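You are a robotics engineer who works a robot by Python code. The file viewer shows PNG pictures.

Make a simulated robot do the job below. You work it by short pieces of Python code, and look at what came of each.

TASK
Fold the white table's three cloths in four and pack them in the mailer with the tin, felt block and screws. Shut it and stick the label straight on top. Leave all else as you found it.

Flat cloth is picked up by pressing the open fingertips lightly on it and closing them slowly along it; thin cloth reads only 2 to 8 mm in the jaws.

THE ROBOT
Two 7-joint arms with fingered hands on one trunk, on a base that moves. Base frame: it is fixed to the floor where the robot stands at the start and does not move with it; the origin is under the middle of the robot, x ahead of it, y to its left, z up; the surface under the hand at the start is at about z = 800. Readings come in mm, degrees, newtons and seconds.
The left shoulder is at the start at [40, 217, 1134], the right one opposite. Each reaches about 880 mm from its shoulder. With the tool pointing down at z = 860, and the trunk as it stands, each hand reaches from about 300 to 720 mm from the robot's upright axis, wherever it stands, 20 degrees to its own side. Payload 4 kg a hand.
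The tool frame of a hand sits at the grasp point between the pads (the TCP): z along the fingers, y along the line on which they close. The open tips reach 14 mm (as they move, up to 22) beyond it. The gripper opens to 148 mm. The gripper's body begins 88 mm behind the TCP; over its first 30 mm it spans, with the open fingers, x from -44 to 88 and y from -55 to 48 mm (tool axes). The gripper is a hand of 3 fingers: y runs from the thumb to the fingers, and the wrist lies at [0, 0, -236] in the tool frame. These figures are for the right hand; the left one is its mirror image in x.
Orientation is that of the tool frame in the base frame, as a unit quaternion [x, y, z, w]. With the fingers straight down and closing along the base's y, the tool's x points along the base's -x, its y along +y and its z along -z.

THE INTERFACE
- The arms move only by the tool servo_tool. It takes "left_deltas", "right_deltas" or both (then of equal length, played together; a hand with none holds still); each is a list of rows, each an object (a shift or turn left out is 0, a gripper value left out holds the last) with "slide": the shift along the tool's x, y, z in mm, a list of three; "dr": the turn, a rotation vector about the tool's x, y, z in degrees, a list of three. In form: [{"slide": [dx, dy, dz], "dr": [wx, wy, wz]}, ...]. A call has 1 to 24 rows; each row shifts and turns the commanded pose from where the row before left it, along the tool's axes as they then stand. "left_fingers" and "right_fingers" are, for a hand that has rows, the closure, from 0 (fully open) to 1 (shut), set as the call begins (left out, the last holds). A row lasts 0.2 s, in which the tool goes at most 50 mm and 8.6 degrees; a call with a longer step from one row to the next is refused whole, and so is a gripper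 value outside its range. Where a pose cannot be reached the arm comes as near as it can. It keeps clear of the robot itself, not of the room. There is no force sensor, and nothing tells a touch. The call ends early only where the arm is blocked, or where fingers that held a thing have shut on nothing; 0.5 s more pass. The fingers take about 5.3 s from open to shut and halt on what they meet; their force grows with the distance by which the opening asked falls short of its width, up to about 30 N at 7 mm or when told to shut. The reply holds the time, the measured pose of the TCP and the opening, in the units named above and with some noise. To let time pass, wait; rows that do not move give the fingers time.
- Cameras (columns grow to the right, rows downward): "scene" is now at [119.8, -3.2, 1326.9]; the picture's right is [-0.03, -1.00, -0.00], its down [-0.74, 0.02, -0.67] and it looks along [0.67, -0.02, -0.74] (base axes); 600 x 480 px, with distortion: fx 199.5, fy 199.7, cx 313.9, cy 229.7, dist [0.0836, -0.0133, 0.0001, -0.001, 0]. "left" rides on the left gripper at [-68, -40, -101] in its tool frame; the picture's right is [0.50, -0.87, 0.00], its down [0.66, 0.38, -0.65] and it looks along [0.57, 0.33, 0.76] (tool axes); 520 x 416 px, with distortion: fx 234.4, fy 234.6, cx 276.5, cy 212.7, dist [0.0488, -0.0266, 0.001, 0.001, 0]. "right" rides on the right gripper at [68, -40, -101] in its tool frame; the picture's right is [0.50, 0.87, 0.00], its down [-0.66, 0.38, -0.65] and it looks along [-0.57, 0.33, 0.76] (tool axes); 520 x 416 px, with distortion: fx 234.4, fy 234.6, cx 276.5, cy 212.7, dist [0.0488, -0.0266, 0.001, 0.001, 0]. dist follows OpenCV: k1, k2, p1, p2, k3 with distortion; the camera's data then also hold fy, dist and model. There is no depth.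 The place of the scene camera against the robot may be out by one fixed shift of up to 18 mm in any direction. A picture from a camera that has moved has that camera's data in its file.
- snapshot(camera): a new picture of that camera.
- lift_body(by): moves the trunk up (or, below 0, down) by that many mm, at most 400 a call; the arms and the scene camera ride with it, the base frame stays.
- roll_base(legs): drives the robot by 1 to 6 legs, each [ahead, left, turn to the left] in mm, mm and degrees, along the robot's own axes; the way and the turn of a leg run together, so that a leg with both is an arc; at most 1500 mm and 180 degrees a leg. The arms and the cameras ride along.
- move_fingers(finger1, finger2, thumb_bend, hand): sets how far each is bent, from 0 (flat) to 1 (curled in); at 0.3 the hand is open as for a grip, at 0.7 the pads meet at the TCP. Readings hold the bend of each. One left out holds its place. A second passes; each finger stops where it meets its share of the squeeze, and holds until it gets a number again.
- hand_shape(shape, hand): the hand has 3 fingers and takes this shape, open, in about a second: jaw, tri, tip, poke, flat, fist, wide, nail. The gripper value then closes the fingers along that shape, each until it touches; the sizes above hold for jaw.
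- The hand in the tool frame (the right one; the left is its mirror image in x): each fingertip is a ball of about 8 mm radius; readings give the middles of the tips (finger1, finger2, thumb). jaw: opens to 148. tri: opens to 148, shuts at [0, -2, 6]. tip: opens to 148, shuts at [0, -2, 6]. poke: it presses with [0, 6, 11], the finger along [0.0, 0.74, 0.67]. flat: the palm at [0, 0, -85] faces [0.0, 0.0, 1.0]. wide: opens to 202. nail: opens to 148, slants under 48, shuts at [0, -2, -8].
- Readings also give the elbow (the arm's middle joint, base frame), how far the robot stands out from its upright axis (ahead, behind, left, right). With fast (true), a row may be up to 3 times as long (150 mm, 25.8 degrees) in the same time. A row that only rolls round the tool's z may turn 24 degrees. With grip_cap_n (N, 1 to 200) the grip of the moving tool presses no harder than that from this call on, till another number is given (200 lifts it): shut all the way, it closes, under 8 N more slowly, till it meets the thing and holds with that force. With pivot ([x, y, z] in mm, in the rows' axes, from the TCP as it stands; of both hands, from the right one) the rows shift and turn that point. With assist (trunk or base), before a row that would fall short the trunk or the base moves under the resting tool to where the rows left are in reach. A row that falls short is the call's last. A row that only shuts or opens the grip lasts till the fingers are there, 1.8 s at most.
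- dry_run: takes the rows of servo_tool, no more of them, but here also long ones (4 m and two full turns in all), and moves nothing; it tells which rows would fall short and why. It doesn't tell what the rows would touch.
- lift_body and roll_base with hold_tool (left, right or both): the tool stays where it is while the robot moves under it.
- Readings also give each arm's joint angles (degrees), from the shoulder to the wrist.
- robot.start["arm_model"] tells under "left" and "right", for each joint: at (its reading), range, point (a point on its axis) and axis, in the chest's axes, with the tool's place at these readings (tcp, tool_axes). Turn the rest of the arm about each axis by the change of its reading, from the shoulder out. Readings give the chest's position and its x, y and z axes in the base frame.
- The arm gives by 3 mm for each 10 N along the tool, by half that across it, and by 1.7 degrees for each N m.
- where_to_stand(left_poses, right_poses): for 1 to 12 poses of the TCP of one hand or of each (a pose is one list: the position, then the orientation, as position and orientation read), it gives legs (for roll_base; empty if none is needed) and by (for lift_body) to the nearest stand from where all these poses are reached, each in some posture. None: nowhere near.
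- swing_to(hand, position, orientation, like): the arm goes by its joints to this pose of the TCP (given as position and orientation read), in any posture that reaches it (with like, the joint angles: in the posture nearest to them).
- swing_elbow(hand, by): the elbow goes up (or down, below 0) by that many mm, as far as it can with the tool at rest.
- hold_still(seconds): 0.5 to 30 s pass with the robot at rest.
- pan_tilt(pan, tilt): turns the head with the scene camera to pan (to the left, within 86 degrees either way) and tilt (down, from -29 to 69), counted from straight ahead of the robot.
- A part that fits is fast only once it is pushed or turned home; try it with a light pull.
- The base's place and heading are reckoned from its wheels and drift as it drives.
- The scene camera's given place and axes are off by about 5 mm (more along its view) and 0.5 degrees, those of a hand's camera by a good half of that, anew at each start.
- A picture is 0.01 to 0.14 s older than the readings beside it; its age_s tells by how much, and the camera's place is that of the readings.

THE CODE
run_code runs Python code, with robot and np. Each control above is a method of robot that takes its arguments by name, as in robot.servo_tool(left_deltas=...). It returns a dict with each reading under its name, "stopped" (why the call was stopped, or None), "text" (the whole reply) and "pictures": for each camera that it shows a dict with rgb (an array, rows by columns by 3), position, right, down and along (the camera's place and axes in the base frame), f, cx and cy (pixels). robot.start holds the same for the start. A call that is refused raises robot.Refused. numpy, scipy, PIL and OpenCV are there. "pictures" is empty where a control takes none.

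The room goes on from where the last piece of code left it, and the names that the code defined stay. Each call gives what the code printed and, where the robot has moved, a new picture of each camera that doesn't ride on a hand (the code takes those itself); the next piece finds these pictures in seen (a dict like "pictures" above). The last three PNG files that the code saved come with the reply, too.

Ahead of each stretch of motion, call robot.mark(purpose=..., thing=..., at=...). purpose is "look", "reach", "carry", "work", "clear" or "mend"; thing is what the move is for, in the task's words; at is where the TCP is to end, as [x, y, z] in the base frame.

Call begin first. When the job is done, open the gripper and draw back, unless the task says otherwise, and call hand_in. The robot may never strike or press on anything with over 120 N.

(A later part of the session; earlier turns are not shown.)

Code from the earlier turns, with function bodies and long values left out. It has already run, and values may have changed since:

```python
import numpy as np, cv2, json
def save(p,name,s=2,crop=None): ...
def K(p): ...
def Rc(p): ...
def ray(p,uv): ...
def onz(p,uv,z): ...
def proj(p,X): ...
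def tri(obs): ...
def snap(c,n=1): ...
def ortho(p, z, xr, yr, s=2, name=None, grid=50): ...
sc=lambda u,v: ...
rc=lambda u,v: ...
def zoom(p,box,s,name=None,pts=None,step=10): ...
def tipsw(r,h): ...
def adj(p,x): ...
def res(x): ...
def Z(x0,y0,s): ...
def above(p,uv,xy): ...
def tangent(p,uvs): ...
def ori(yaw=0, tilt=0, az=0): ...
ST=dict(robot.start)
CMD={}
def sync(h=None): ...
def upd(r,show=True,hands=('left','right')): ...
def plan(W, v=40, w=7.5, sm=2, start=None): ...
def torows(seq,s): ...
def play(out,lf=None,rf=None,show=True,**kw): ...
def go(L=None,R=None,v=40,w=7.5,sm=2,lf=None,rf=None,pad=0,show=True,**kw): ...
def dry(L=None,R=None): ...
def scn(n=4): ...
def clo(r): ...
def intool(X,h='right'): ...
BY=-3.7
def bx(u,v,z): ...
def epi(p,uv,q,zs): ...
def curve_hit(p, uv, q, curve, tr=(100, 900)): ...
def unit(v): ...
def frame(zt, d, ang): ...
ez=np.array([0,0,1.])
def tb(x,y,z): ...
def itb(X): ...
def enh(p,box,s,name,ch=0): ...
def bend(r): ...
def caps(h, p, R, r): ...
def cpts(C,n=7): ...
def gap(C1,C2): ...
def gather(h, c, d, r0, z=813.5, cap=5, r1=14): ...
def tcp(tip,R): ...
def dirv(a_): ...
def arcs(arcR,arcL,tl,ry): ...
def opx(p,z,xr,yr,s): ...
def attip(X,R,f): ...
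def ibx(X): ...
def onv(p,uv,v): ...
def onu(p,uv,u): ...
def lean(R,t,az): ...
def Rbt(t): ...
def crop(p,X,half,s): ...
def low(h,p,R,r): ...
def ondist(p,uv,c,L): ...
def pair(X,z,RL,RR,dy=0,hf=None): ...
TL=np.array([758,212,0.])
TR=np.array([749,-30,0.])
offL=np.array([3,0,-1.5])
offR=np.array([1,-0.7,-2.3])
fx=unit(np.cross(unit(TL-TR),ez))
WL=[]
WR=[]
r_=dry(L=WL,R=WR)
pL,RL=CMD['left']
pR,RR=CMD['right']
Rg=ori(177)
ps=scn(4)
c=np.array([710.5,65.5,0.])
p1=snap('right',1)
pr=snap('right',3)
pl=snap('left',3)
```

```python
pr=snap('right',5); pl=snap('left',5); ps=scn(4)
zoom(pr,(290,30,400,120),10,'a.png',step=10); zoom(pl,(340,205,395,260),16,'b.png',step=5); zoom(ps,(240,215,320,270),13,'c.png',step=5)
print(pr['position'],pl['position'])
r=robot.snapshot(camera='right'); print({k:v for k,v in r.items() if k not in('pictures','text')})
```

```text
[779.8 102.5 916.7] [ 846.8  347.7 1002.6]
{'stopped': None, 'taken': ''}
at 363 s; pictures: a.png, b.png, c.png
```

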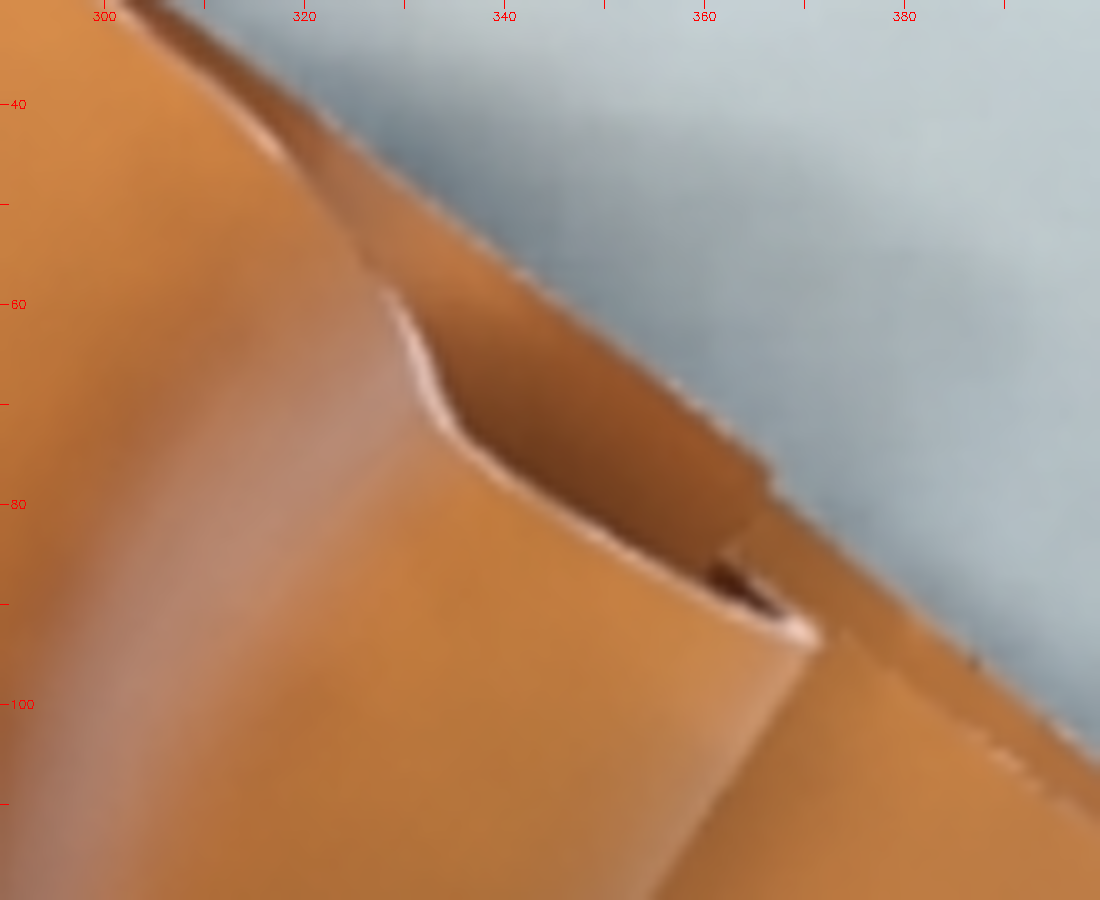

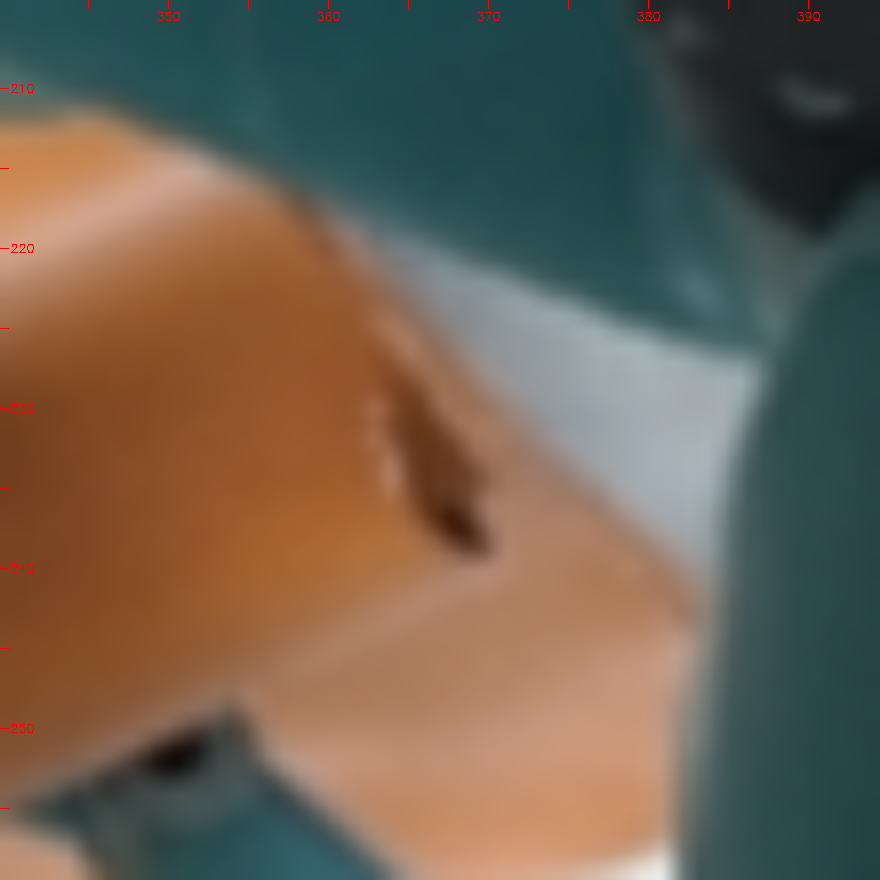

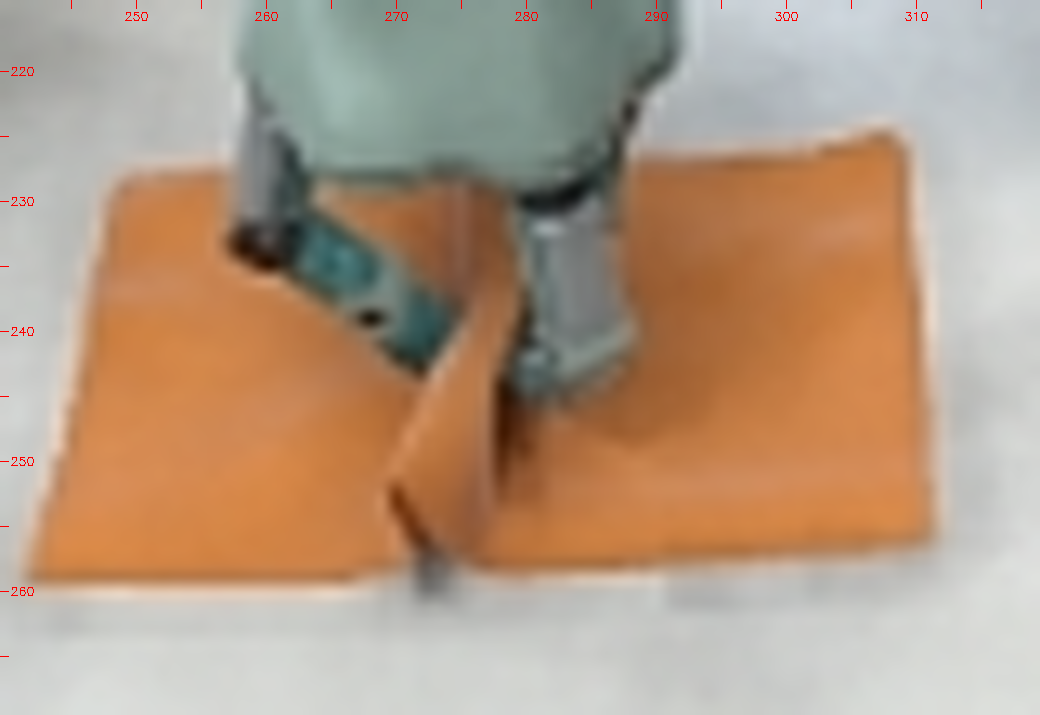

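```python
upd(robot.move_fingers(thumb_bend=bend(9),hand='right'),hands=['right']); print(ST['right_fingertips'])
p1=snap('right',2)
go(R=[(None,None)],sm=0,rf=1.0,grip_cap_n=9)
ft=np.array(ST['right_fingertips']); print(ft, np.linalg.norm(ft[:2]-ft[2],axis=1))
pr=snap('right',4); pl=snap('left',4); ps=scn(4)
zoom(pr,(160,20,420,300),4,'a.png',step=10); zoom(pl,(280,205,395,290),9,'b.png',step=5); zoom(ps,(240,215,320,270),13,'c.png',step=5)
```

```text
t=364.3 right p=[710.8, 66.4, 816.7] err=[0.3 0.9 5.4] ang=0.5 w=6.6 bend=[0.68, 0.68, 0.68] q=[95.3, -10.2, -118.5, 63.6, -93.4, 77.8, -45.3] el=[568.0, -159.0, 1157.0]
[[10.2, 7.0, 5.7], [-9.9, 5.4, 5.9], [0.2, -11.9, 7.3]]
t=365.6 right p=[710.9, 66.1, 816.6] err=[0.4 0.6 5.3] ang=0.4 w=2.4 bend=[0.7, 0.7, 0.68] q=[95.3, -10.3, -118.6, 63.4, -93.4, 78.0, -45.4] el=[568.0, -158.0, 1157.0]
[[  5.7   3.5   5.7]
 [ -7.2   3.8   6.7]
 [ -0.6 -11.6   6.5]] [16.4 16.8]
at 366 s; pictures: scene, a.png, b.png, c.png
```

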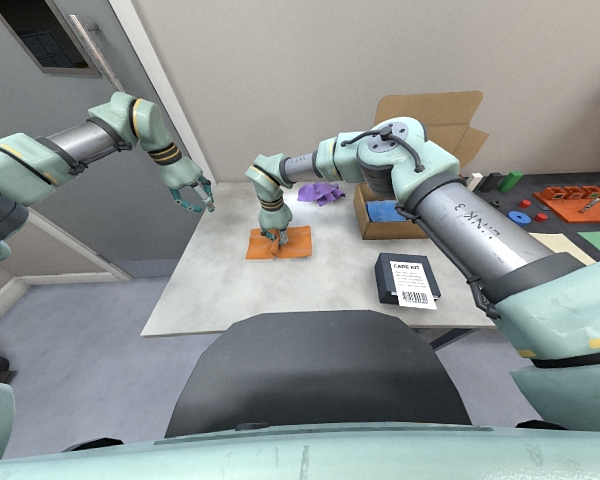

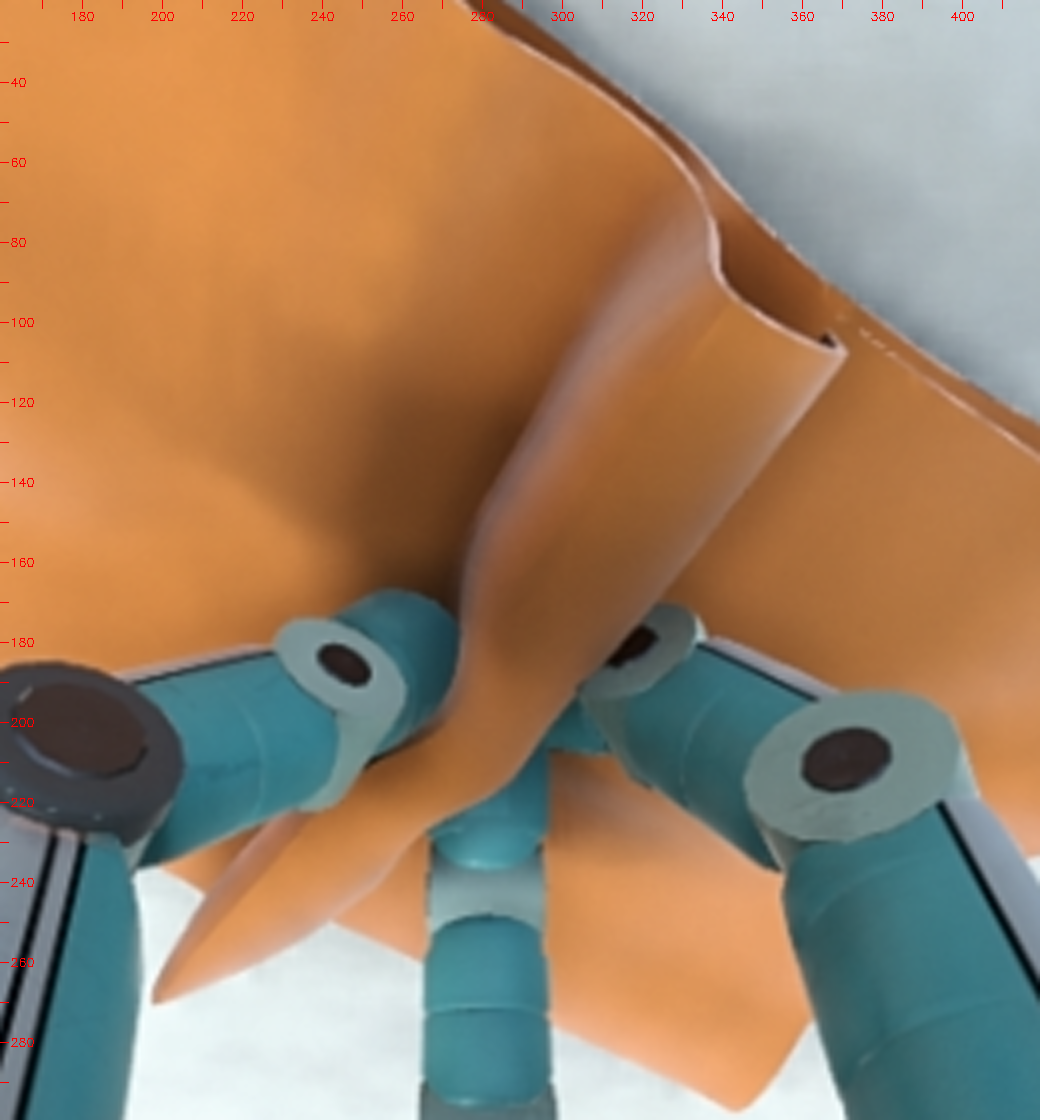

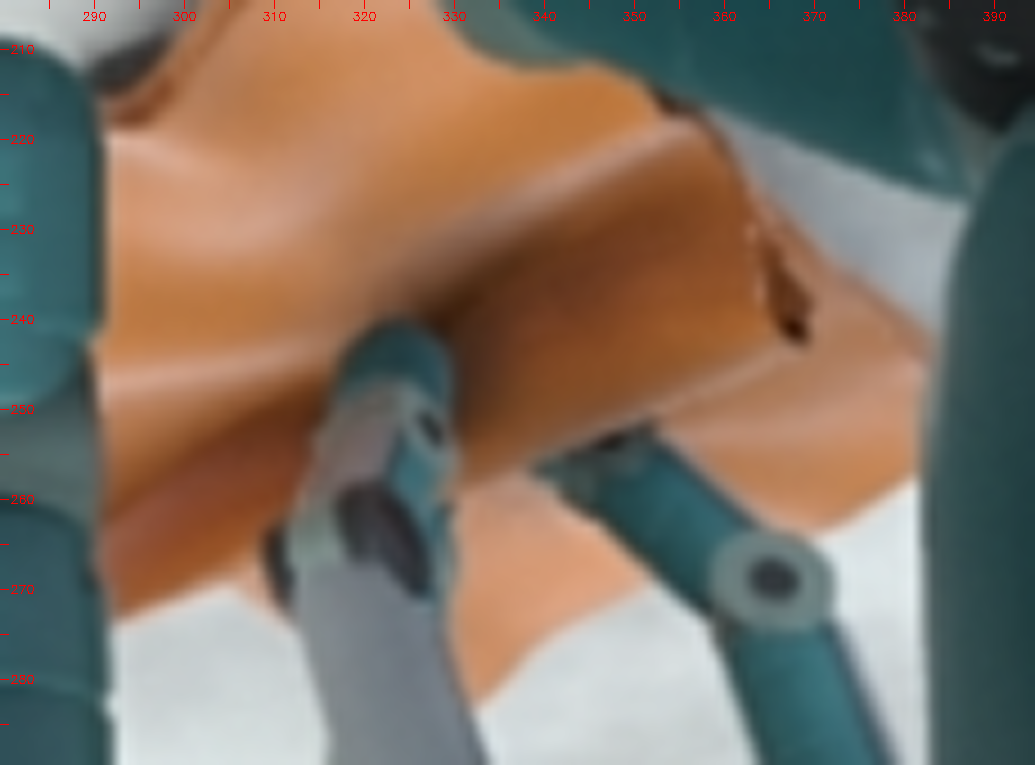

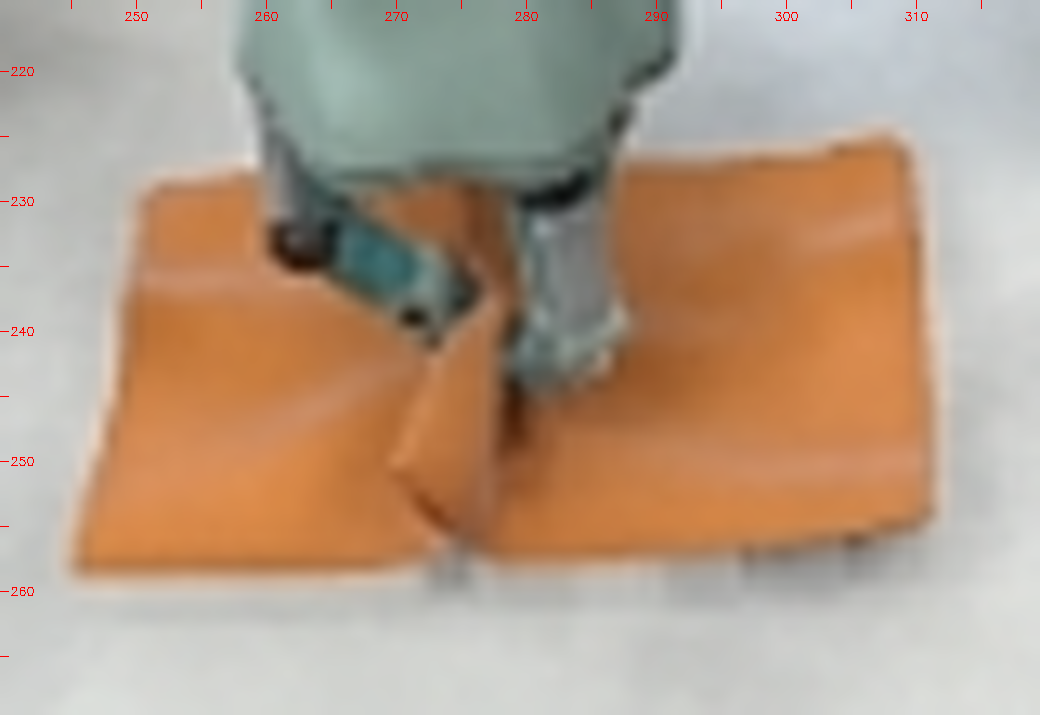

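```python
print('apex near',tri([(pr,(198,270)),(ps,(270,250.5))]))
print('apex far top',tri([(pr,(371,107)),(pl,(368.5,243))]))
cs=[(270,250.5),(272,246),(275,240),(277,235)]
for uv in [(210,245),(228,222),(250,211)]: print('ridge L',uv,curve_hit(pr,uv,ps,cs,(60,260)))
cs=[(277,256),(278,250),(278.5,244),(279,238)]
for uv in [(232,254),(255,240),(268,224),(285,215)]: print('ridge R',uv,curve_hit(pr,uv,ps,cs,(60,260)))
print(onz(ps,[(272,257.5),(277,257.5)],803))
ortho(pr,825,(620,790),(0,170),6,'a.png',grid=20)
```

```text
apex near (array([655.4,  89.4, 833.4]), [[-0.9, -0.1], [0.2, -0.0]])
apex far top (array([770.5,  61.5, 828.6]), [[-5.4, 4.2], [1.6, -0.4]])
ridge L (210, 245) (array([671. ,  88.3, 825.9]), 0.0, array([271.2, 247.7]))
ridge L (228, 222) (array([688.2,  84.6, 820.7]), 0.0, array([272.9, 244.2]))
ridge L (250, 211) (array([703.6,  77.8, 823.5]), 0.1, array([275.2, 239.6]))
ridge R (232, 254) (array([656.1,  70.7, 814.8]), 0.0, array([277.4, 253.4]))
ridge R (255, 240) (array([686.2,  66.8, 825. ]), 0.0, array([278.5, 243.4]))
ridge R (268, 224) (array([701.3,  66. , 825.4]), 0.0, array([278.9, 239.6]))
ridge R (285, 215) (array([710.8,  60.8, 824.8]), 1.8, array([280.6, 237.3]))
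[[651.   88.5 803. ]
 [649.4  73.4 803. ]]
at 366 s; pictures: a.png
```

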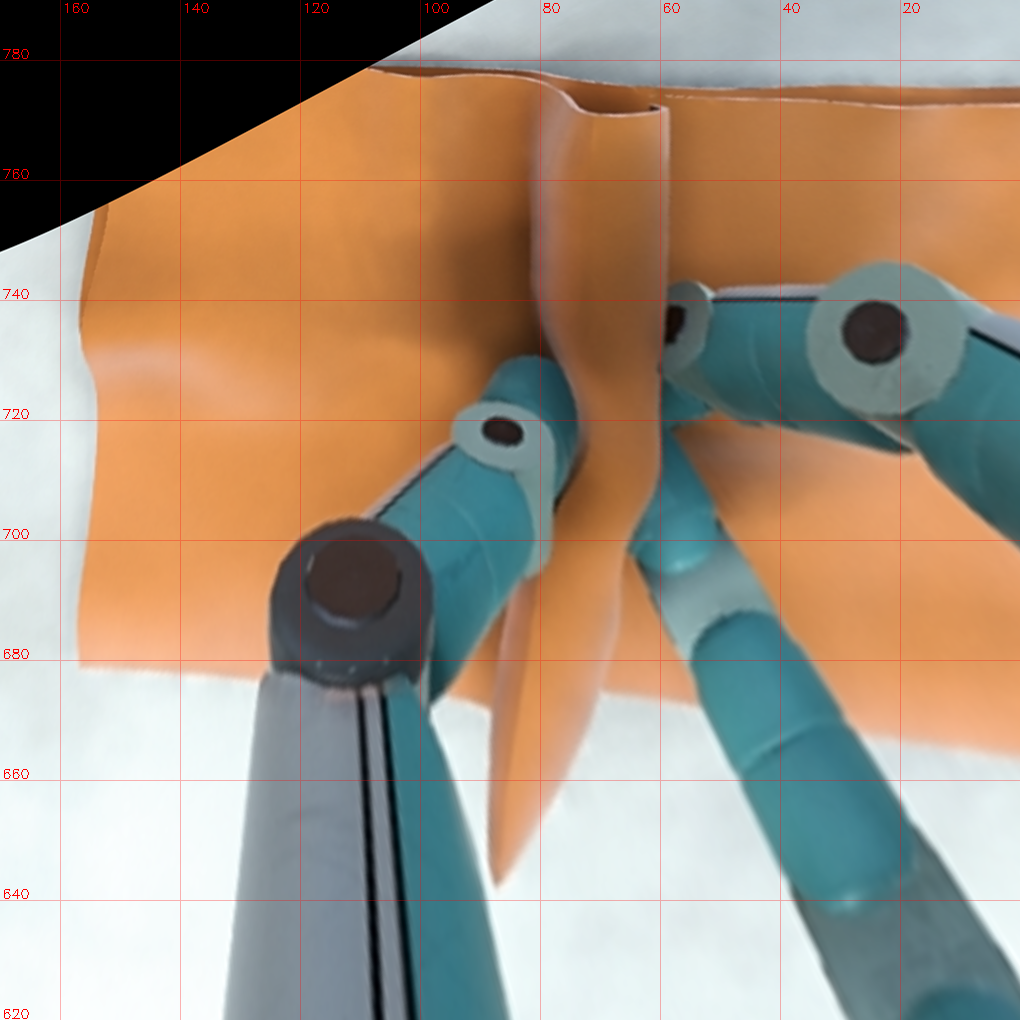

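```python
p0=CMD['right'][0]
go(R=[(p0+np.array([0,1,36]),None)],v=9,sm=1)
pr=snap('right',4); pl=snap('left',4); ps=scn(4); ft=np.array(ST['right_fingertips']); print(ft, np.linalg.norm(ft[:2]-ft[2],axis=1))
zoom(pr,(160,0,440,300),3.5,'a.png',step=10); zoom(pl,(270,195,395,300),8,'b.png',step=5); zoom(ps,(240,205,320,270),13,'c.png',step=5)
```

```text
t=367.2 right p=[710.6, 66.2, 850.0] err=[ 0.1 -0.3  2.7] ang=0.3 w=2.1 bend=[0.7, 0.7, 0.68] q=[99.0, -9.7, -117.2, 65.1, -92.0, 80.7, -46.2] el=[566.0, -161.0, 1181.0]
[[  4.4   4.2   5.7]
 [ -6.3   4.7   5.7]
 [ -0.6 -11.6   6.5]] [16.6 17.3]
at 367 s; pictures: scene, a.png, b.png, c.png
```

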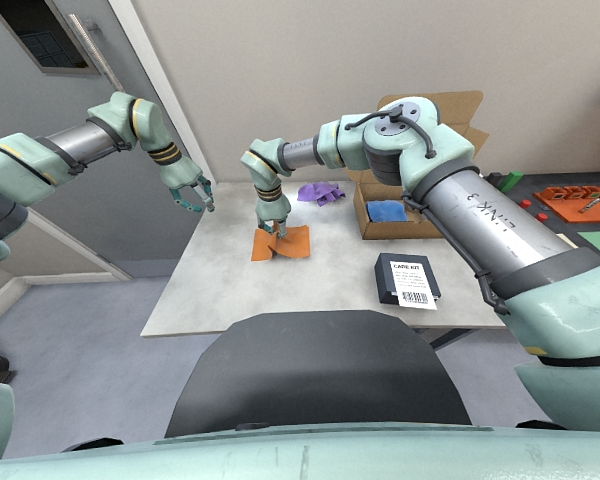

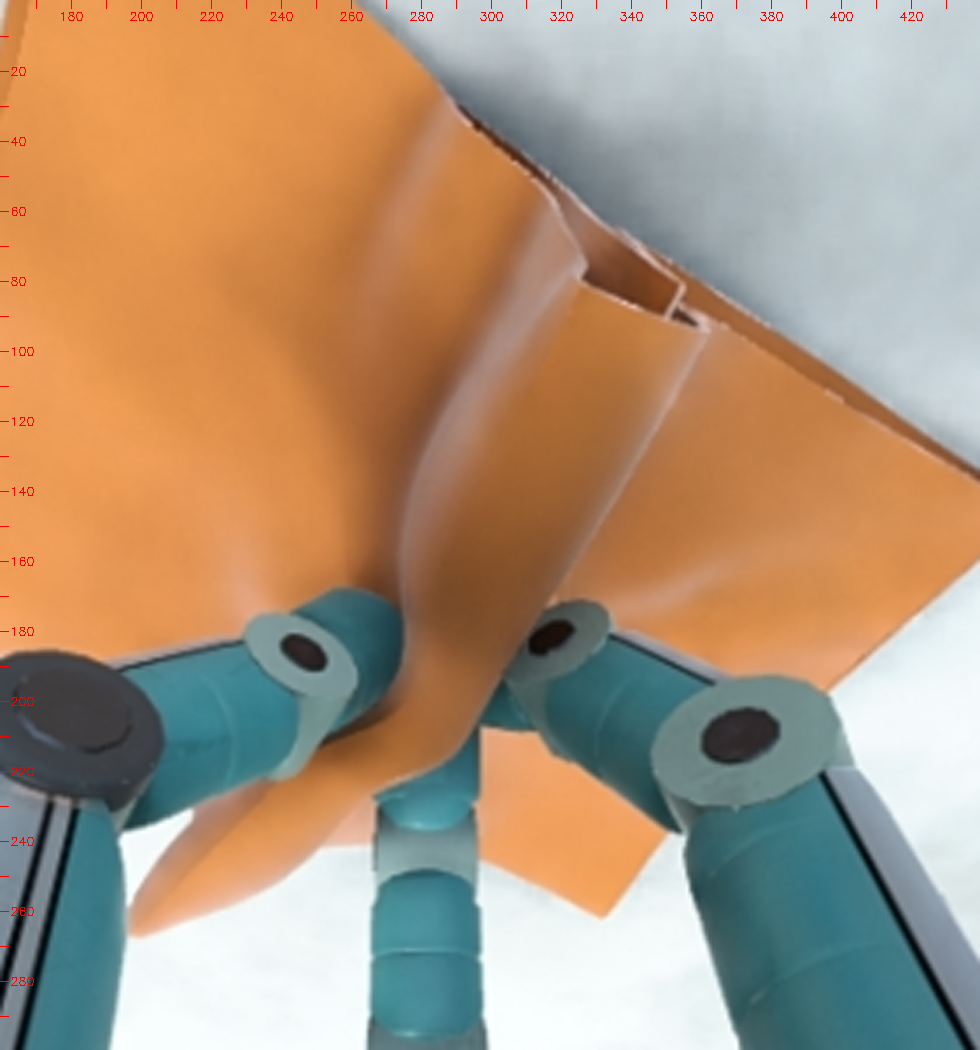

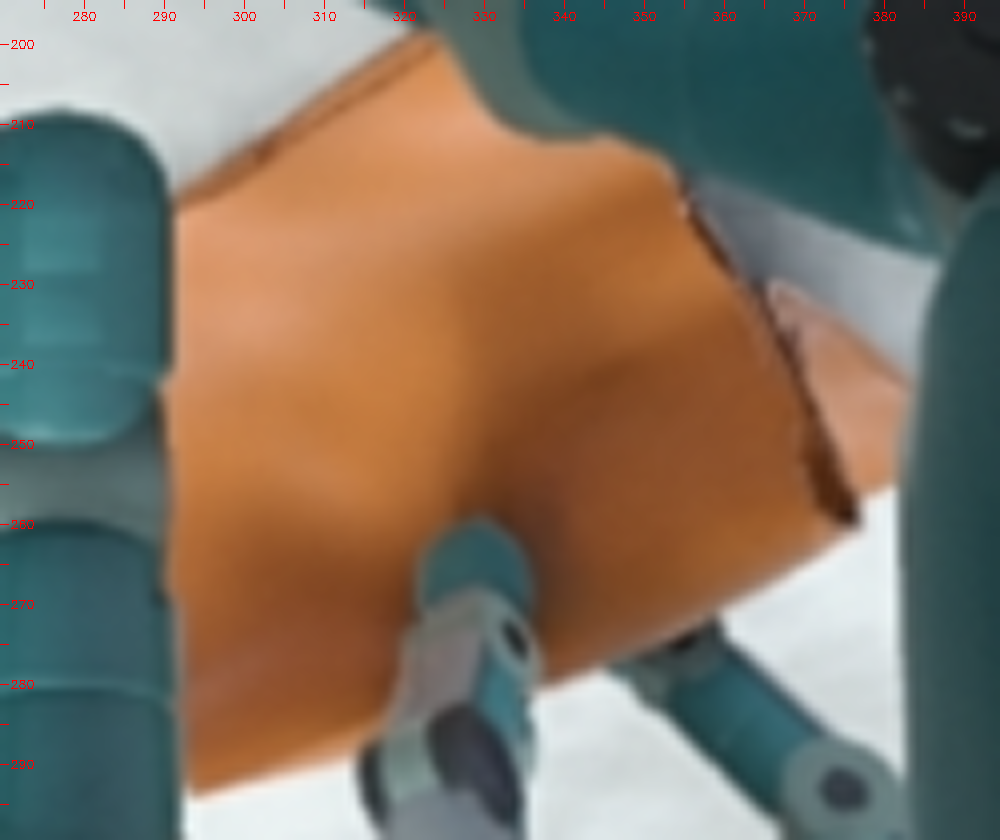

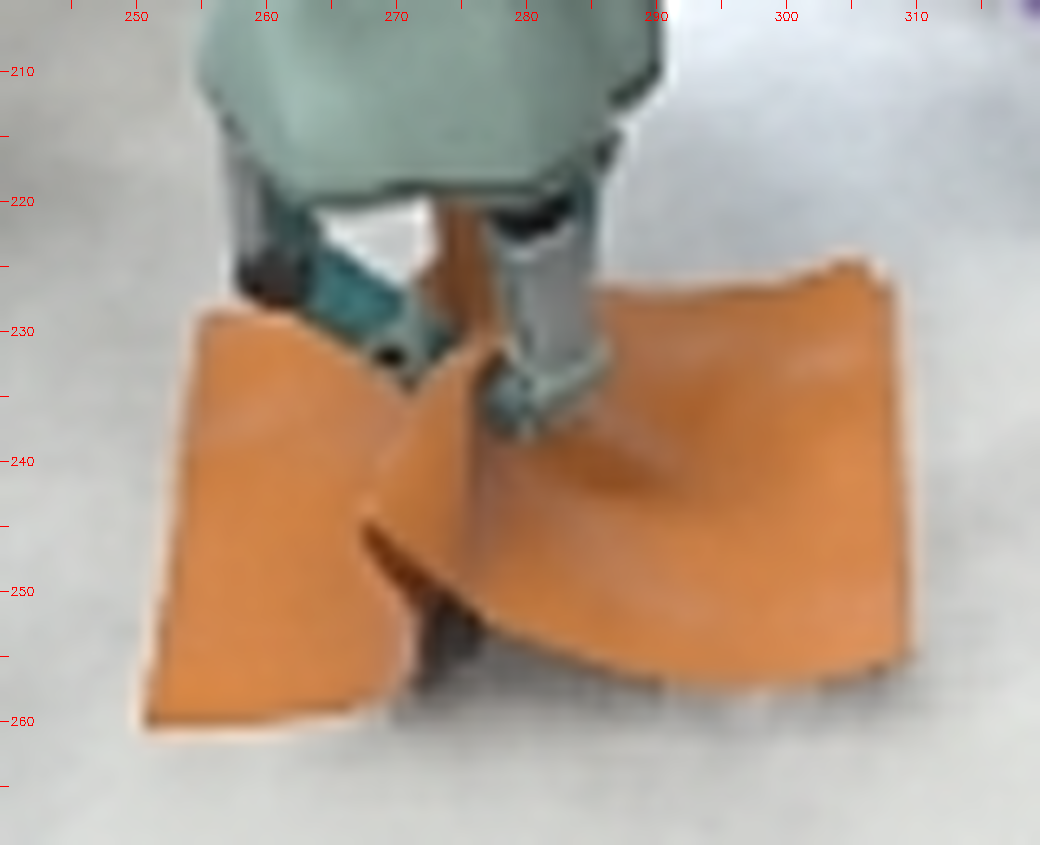

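```python
print('top tip',tri([(pr,(362,94)),(pl,(376.5,260))]))
for z in (805,815,825,835,845,855):
    X=onz(pr,[(354,81)],z); print(z,X.round(1),proj(pl,X).round(1))
zoom(pr,(300,45,385,110),12,'a.png',step=5); zoom(pl,(352,220,388,266),22,'b.png',step=5)
```

```text
top tip (array([771.8,  64.9, 856.8]), [[-4.5, 3.9], [1.5, -0.4]])
805 [[773.1  51.3 805. ]] [[368.7 231. ]]
815 [[773.5  54.9 815. ]] [[370.4 235.4]]
825 [[774.   58.4 825. ]] [[372.3 240.1]]
835 [[774.5  62.  835. ]] [[374.3 245.1]]
845 [[774.9  65.5 845. ]] [[376.4 250.4]]
855 [[775.4  69.1 855. ]] [[378.6 256. ]]
at 367 s; pictures: a.png, b.png
```

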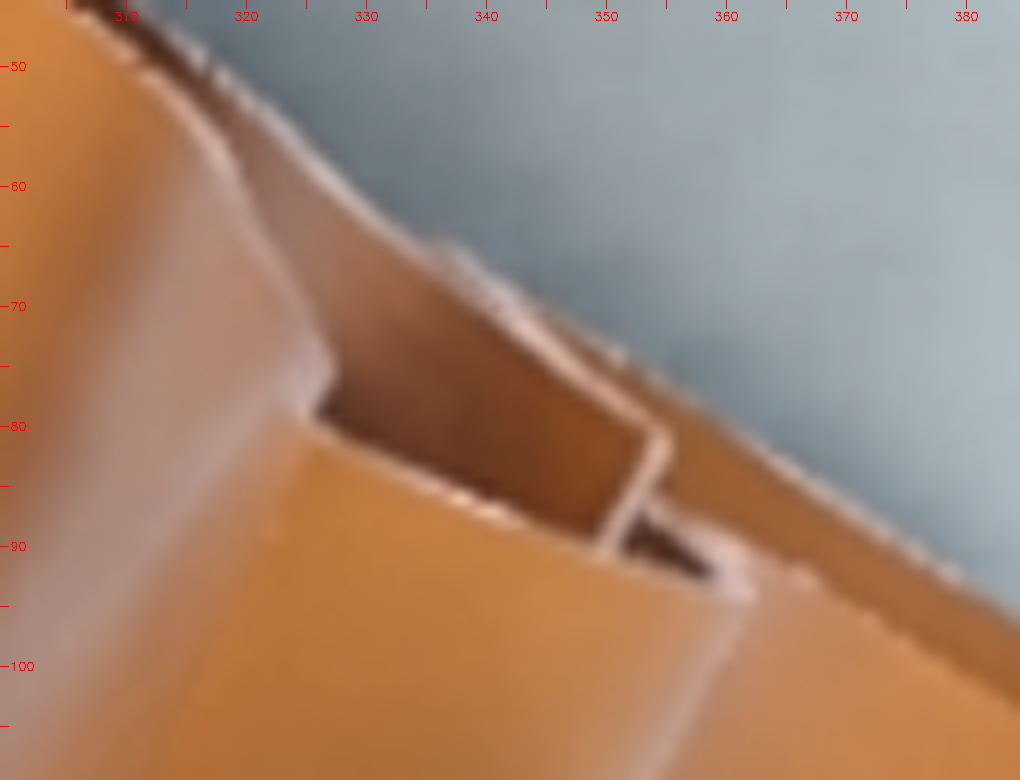

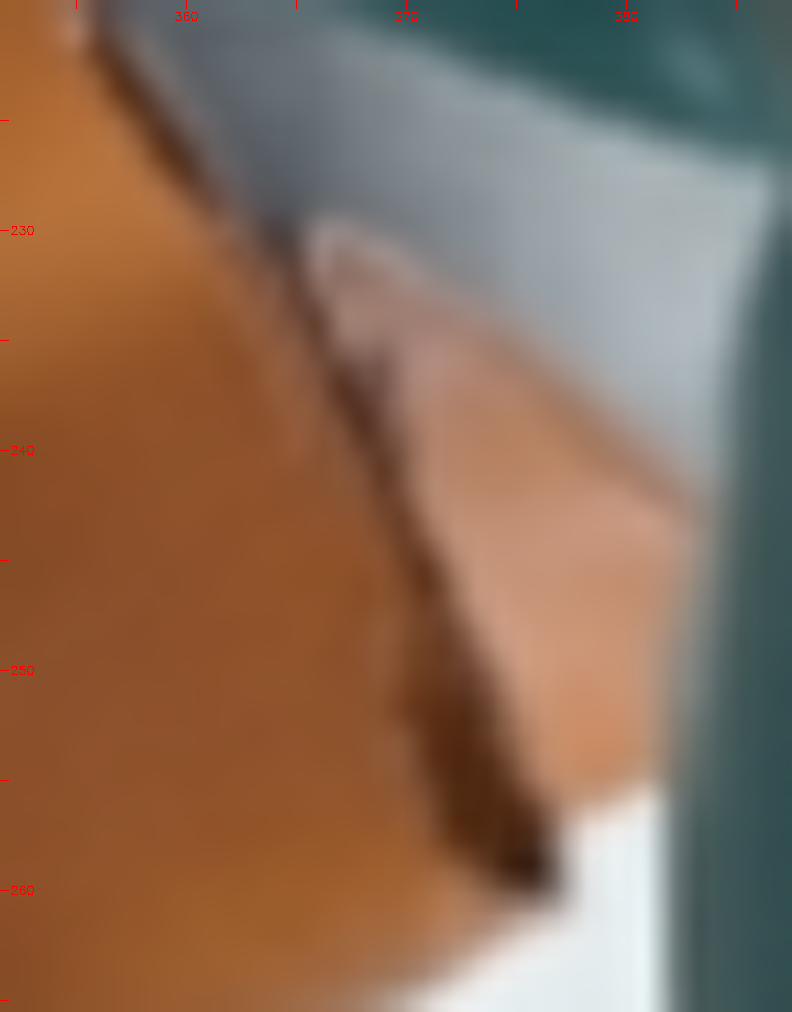

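```python
import inspect
pl=snap('left',3); pr=snap('right',3); ps=scn(4)
zoom(pl,(0,0,520,416),2,'l.png',step=20); zoom(pr,(0,0,520,416),2,'r.png',step=20); zoom(ps,(150,90,450,330),4,'s.png')
```

```text
at 367 s; pictures: l.png, r.png, s.png
```

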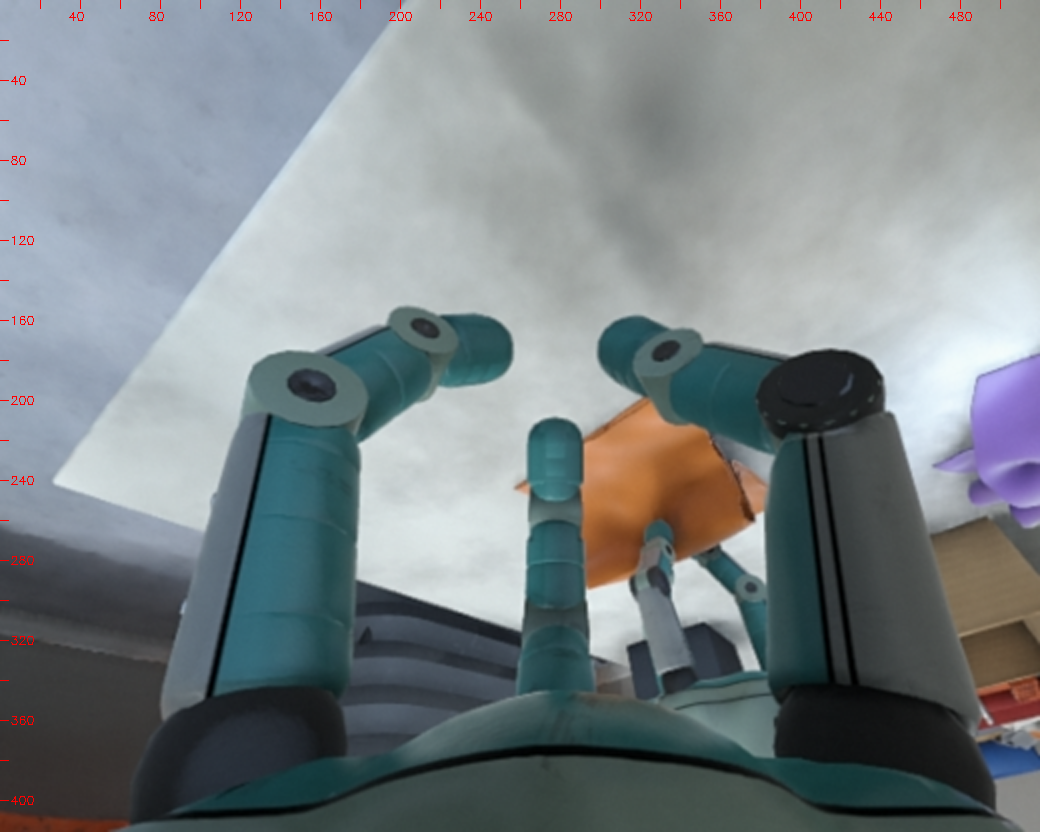

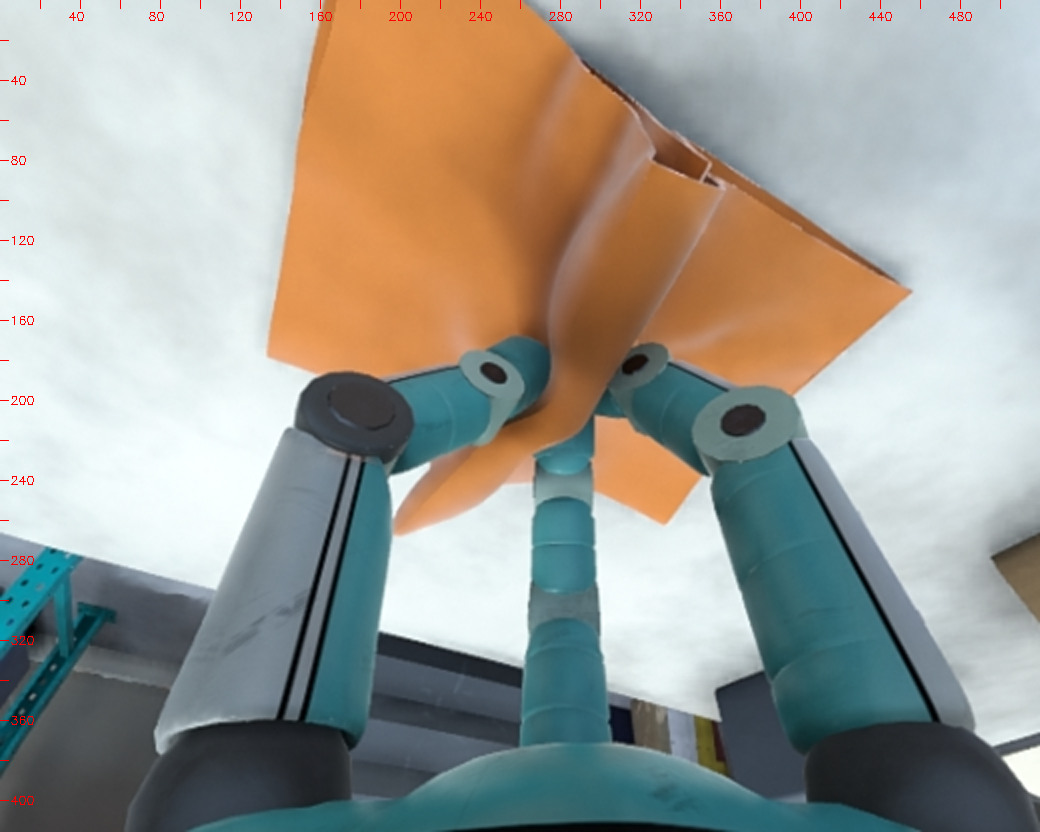

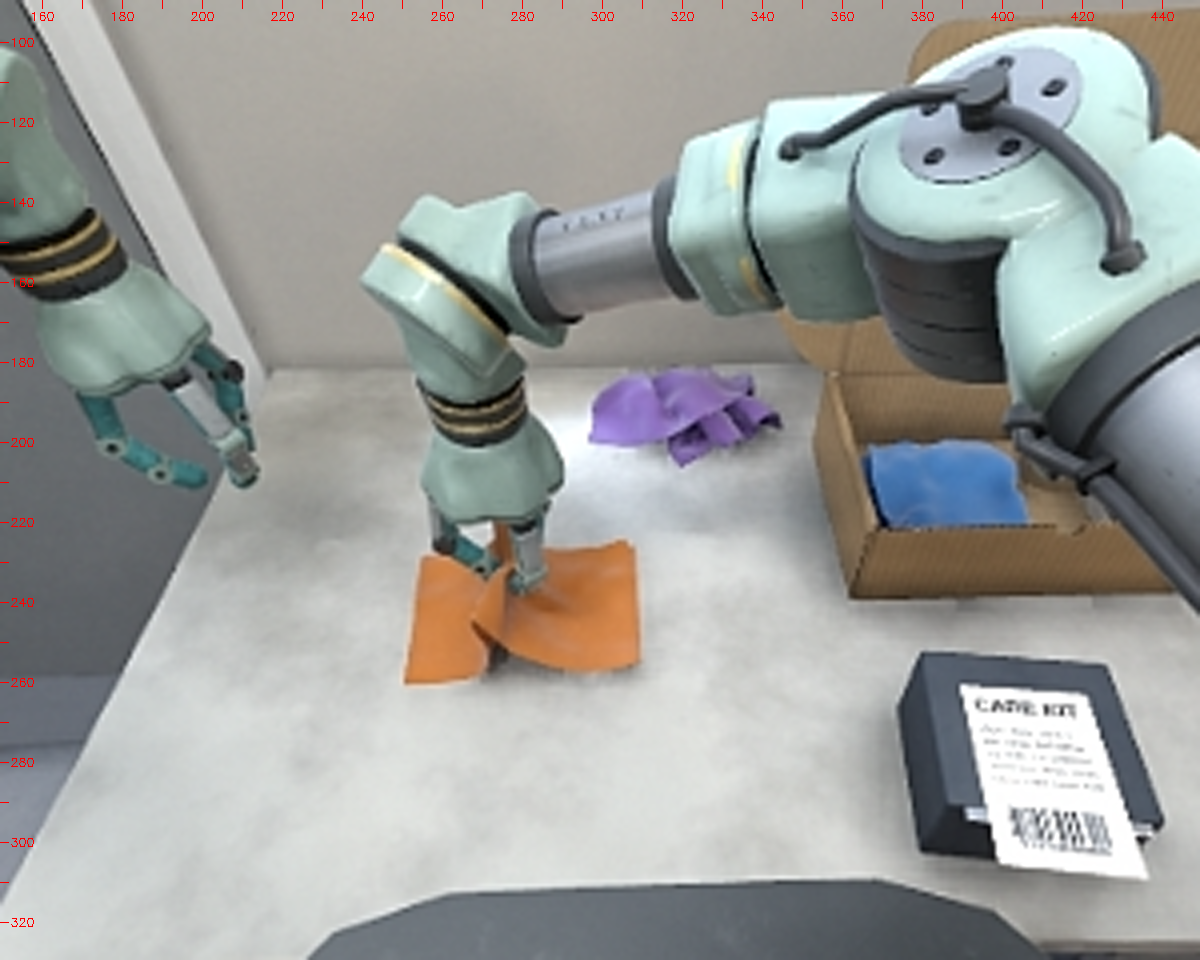

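```python
robot.mark(purpose='work',thing='orange cloth',at=[710,66,895])
go(R=[(np.array([710.5,66.5,892]),None)],v=10)
print(ST['right_fingertips'])
pl=snap('left',2); pr=snap('right',2); ps=scn(4)
zoom(pl,(220,150,460,370),4,'l.png',step=20); zoom(pr,(0,0,520,416),2,'r.png',step=20); zoom(ps,(220,170,340,280),8,'s.png')
```

```text
t=368.9 right p=[710.5, 66.8, 894.0] err=[0.  0.3 2. ] ang=0.2 w=2.1 bend=[0.7, 0.7, 0.68] q=[103.5, -9.2, -115.5, 65.9, -90.1, 84.4, -48.2] el=[562.0, -164.0, 1210.0]
[[4.4, 4.2, 5.7], [-6.3, 4.7, 5.7], [-0.6, -11.6, 6.5]]
at 369 s; pictures: scene, l.png, r.png, s.png
```

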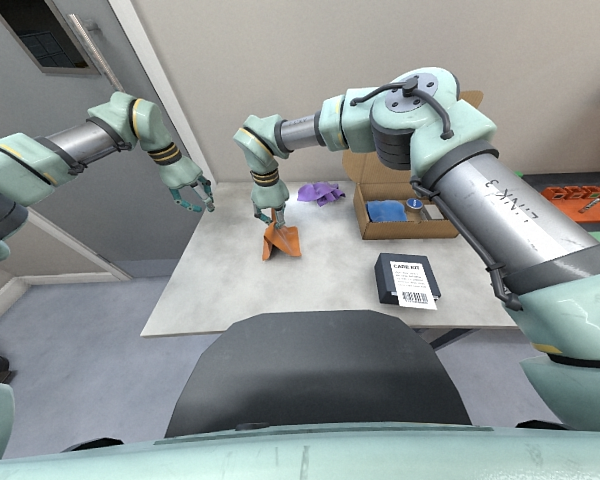

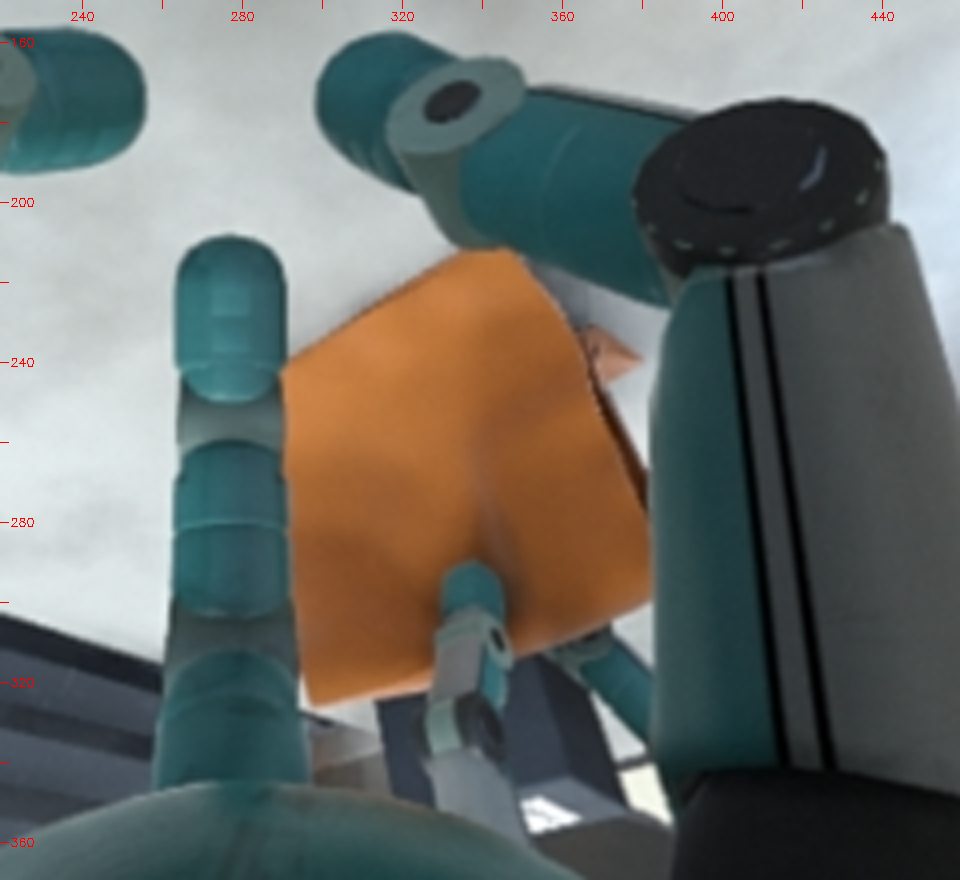

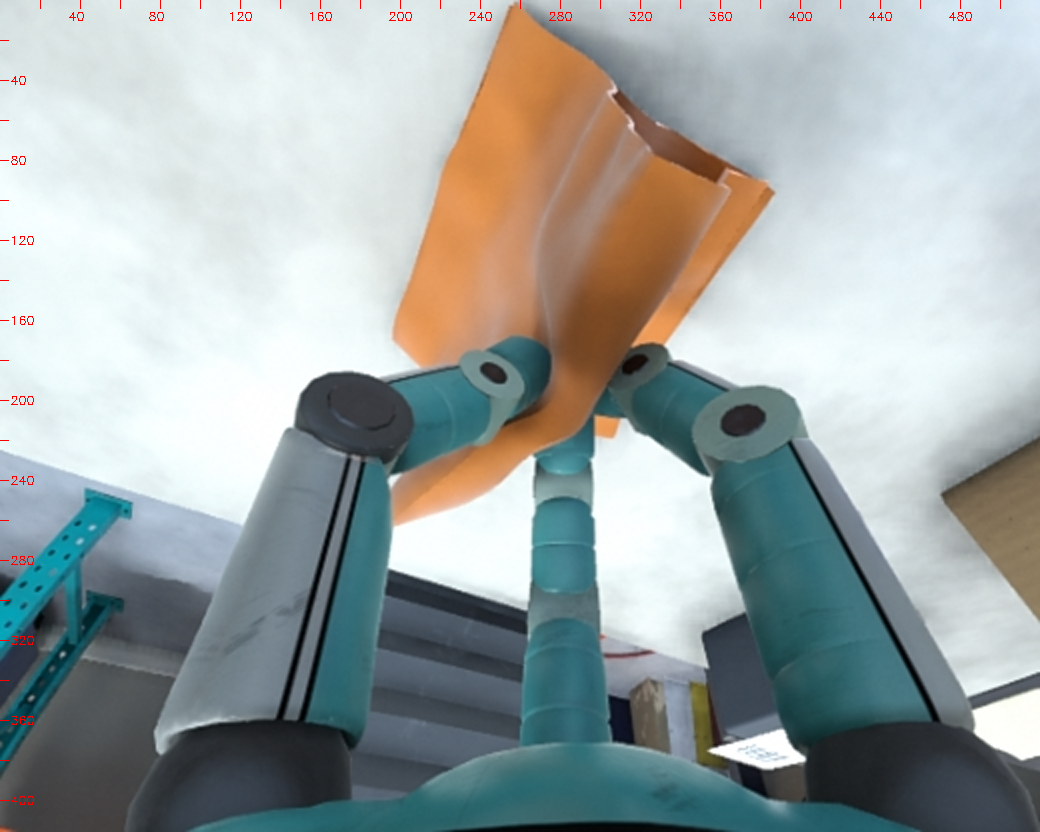

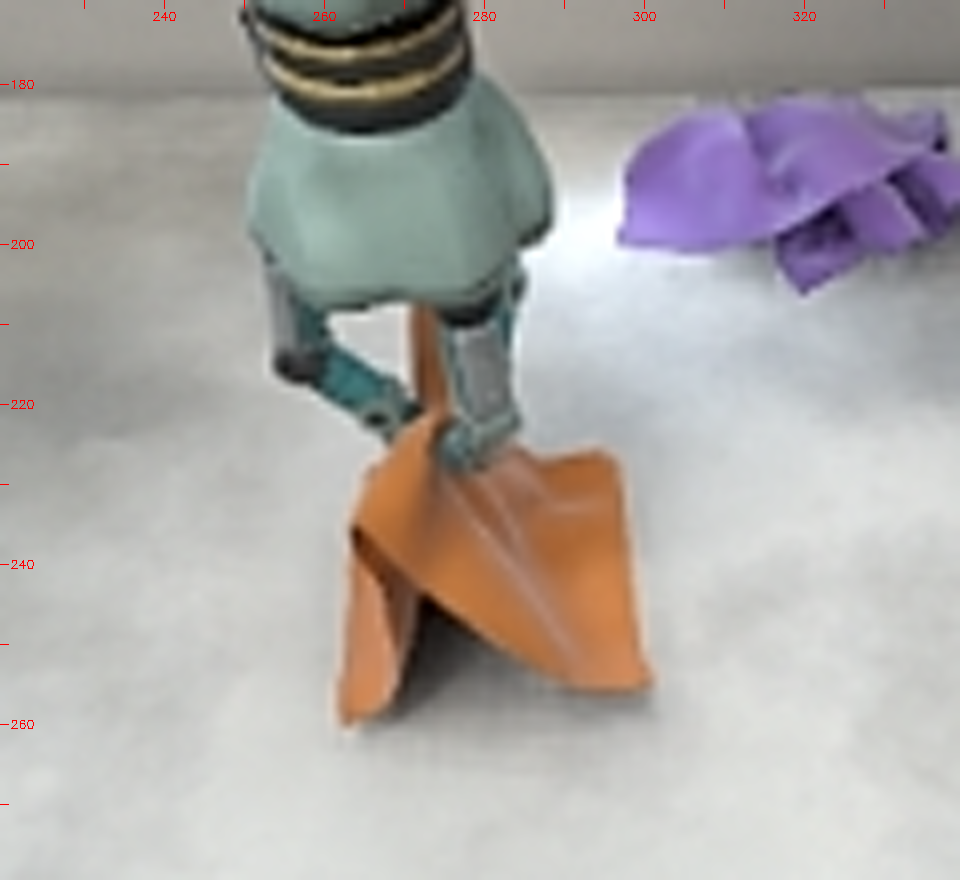

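```python
robot.mark(purpose='carry',thing='orange cloth',at=[722,0,1005])
go(R=[(np.array([710.5,66.5,945]),None),(np.array([714,50,985]),lean(ori(177.5),2,BY)),(np.array([722,0,1008]),lean(ori(177),6,BY))],v=18)
print(ST['right_fingertips'])
pl=snap('left',2); pr=snap('right',2); ps=scn(4)
zoom(pl,(220,150,520,416),3,'l.png',step=20); zoom(pr,(0,0,520,416),2,'r.png',step=20); zoom(ps,(220,130,380,280),6,'s.png')
```

```text
t=371.4 right p=[721.1, -0.1, 1010.7] err=[-0.9 -0.1  2.7] ang=0.5 w=2.1 bend=[0.7, 0.7, 0.68] q=[117.2, 1.5, -113.1, 76.9, -89.6, 88.8, -50.0] el=[539.0, -229.0, 1296.0]
[[4.4, 4.2, 5.7], [-6.3, 4.7, 5.7], [-0.6, -11.6, 6.5]]
at 372 s; pictures: scene, l.png, r.png, s.png
```

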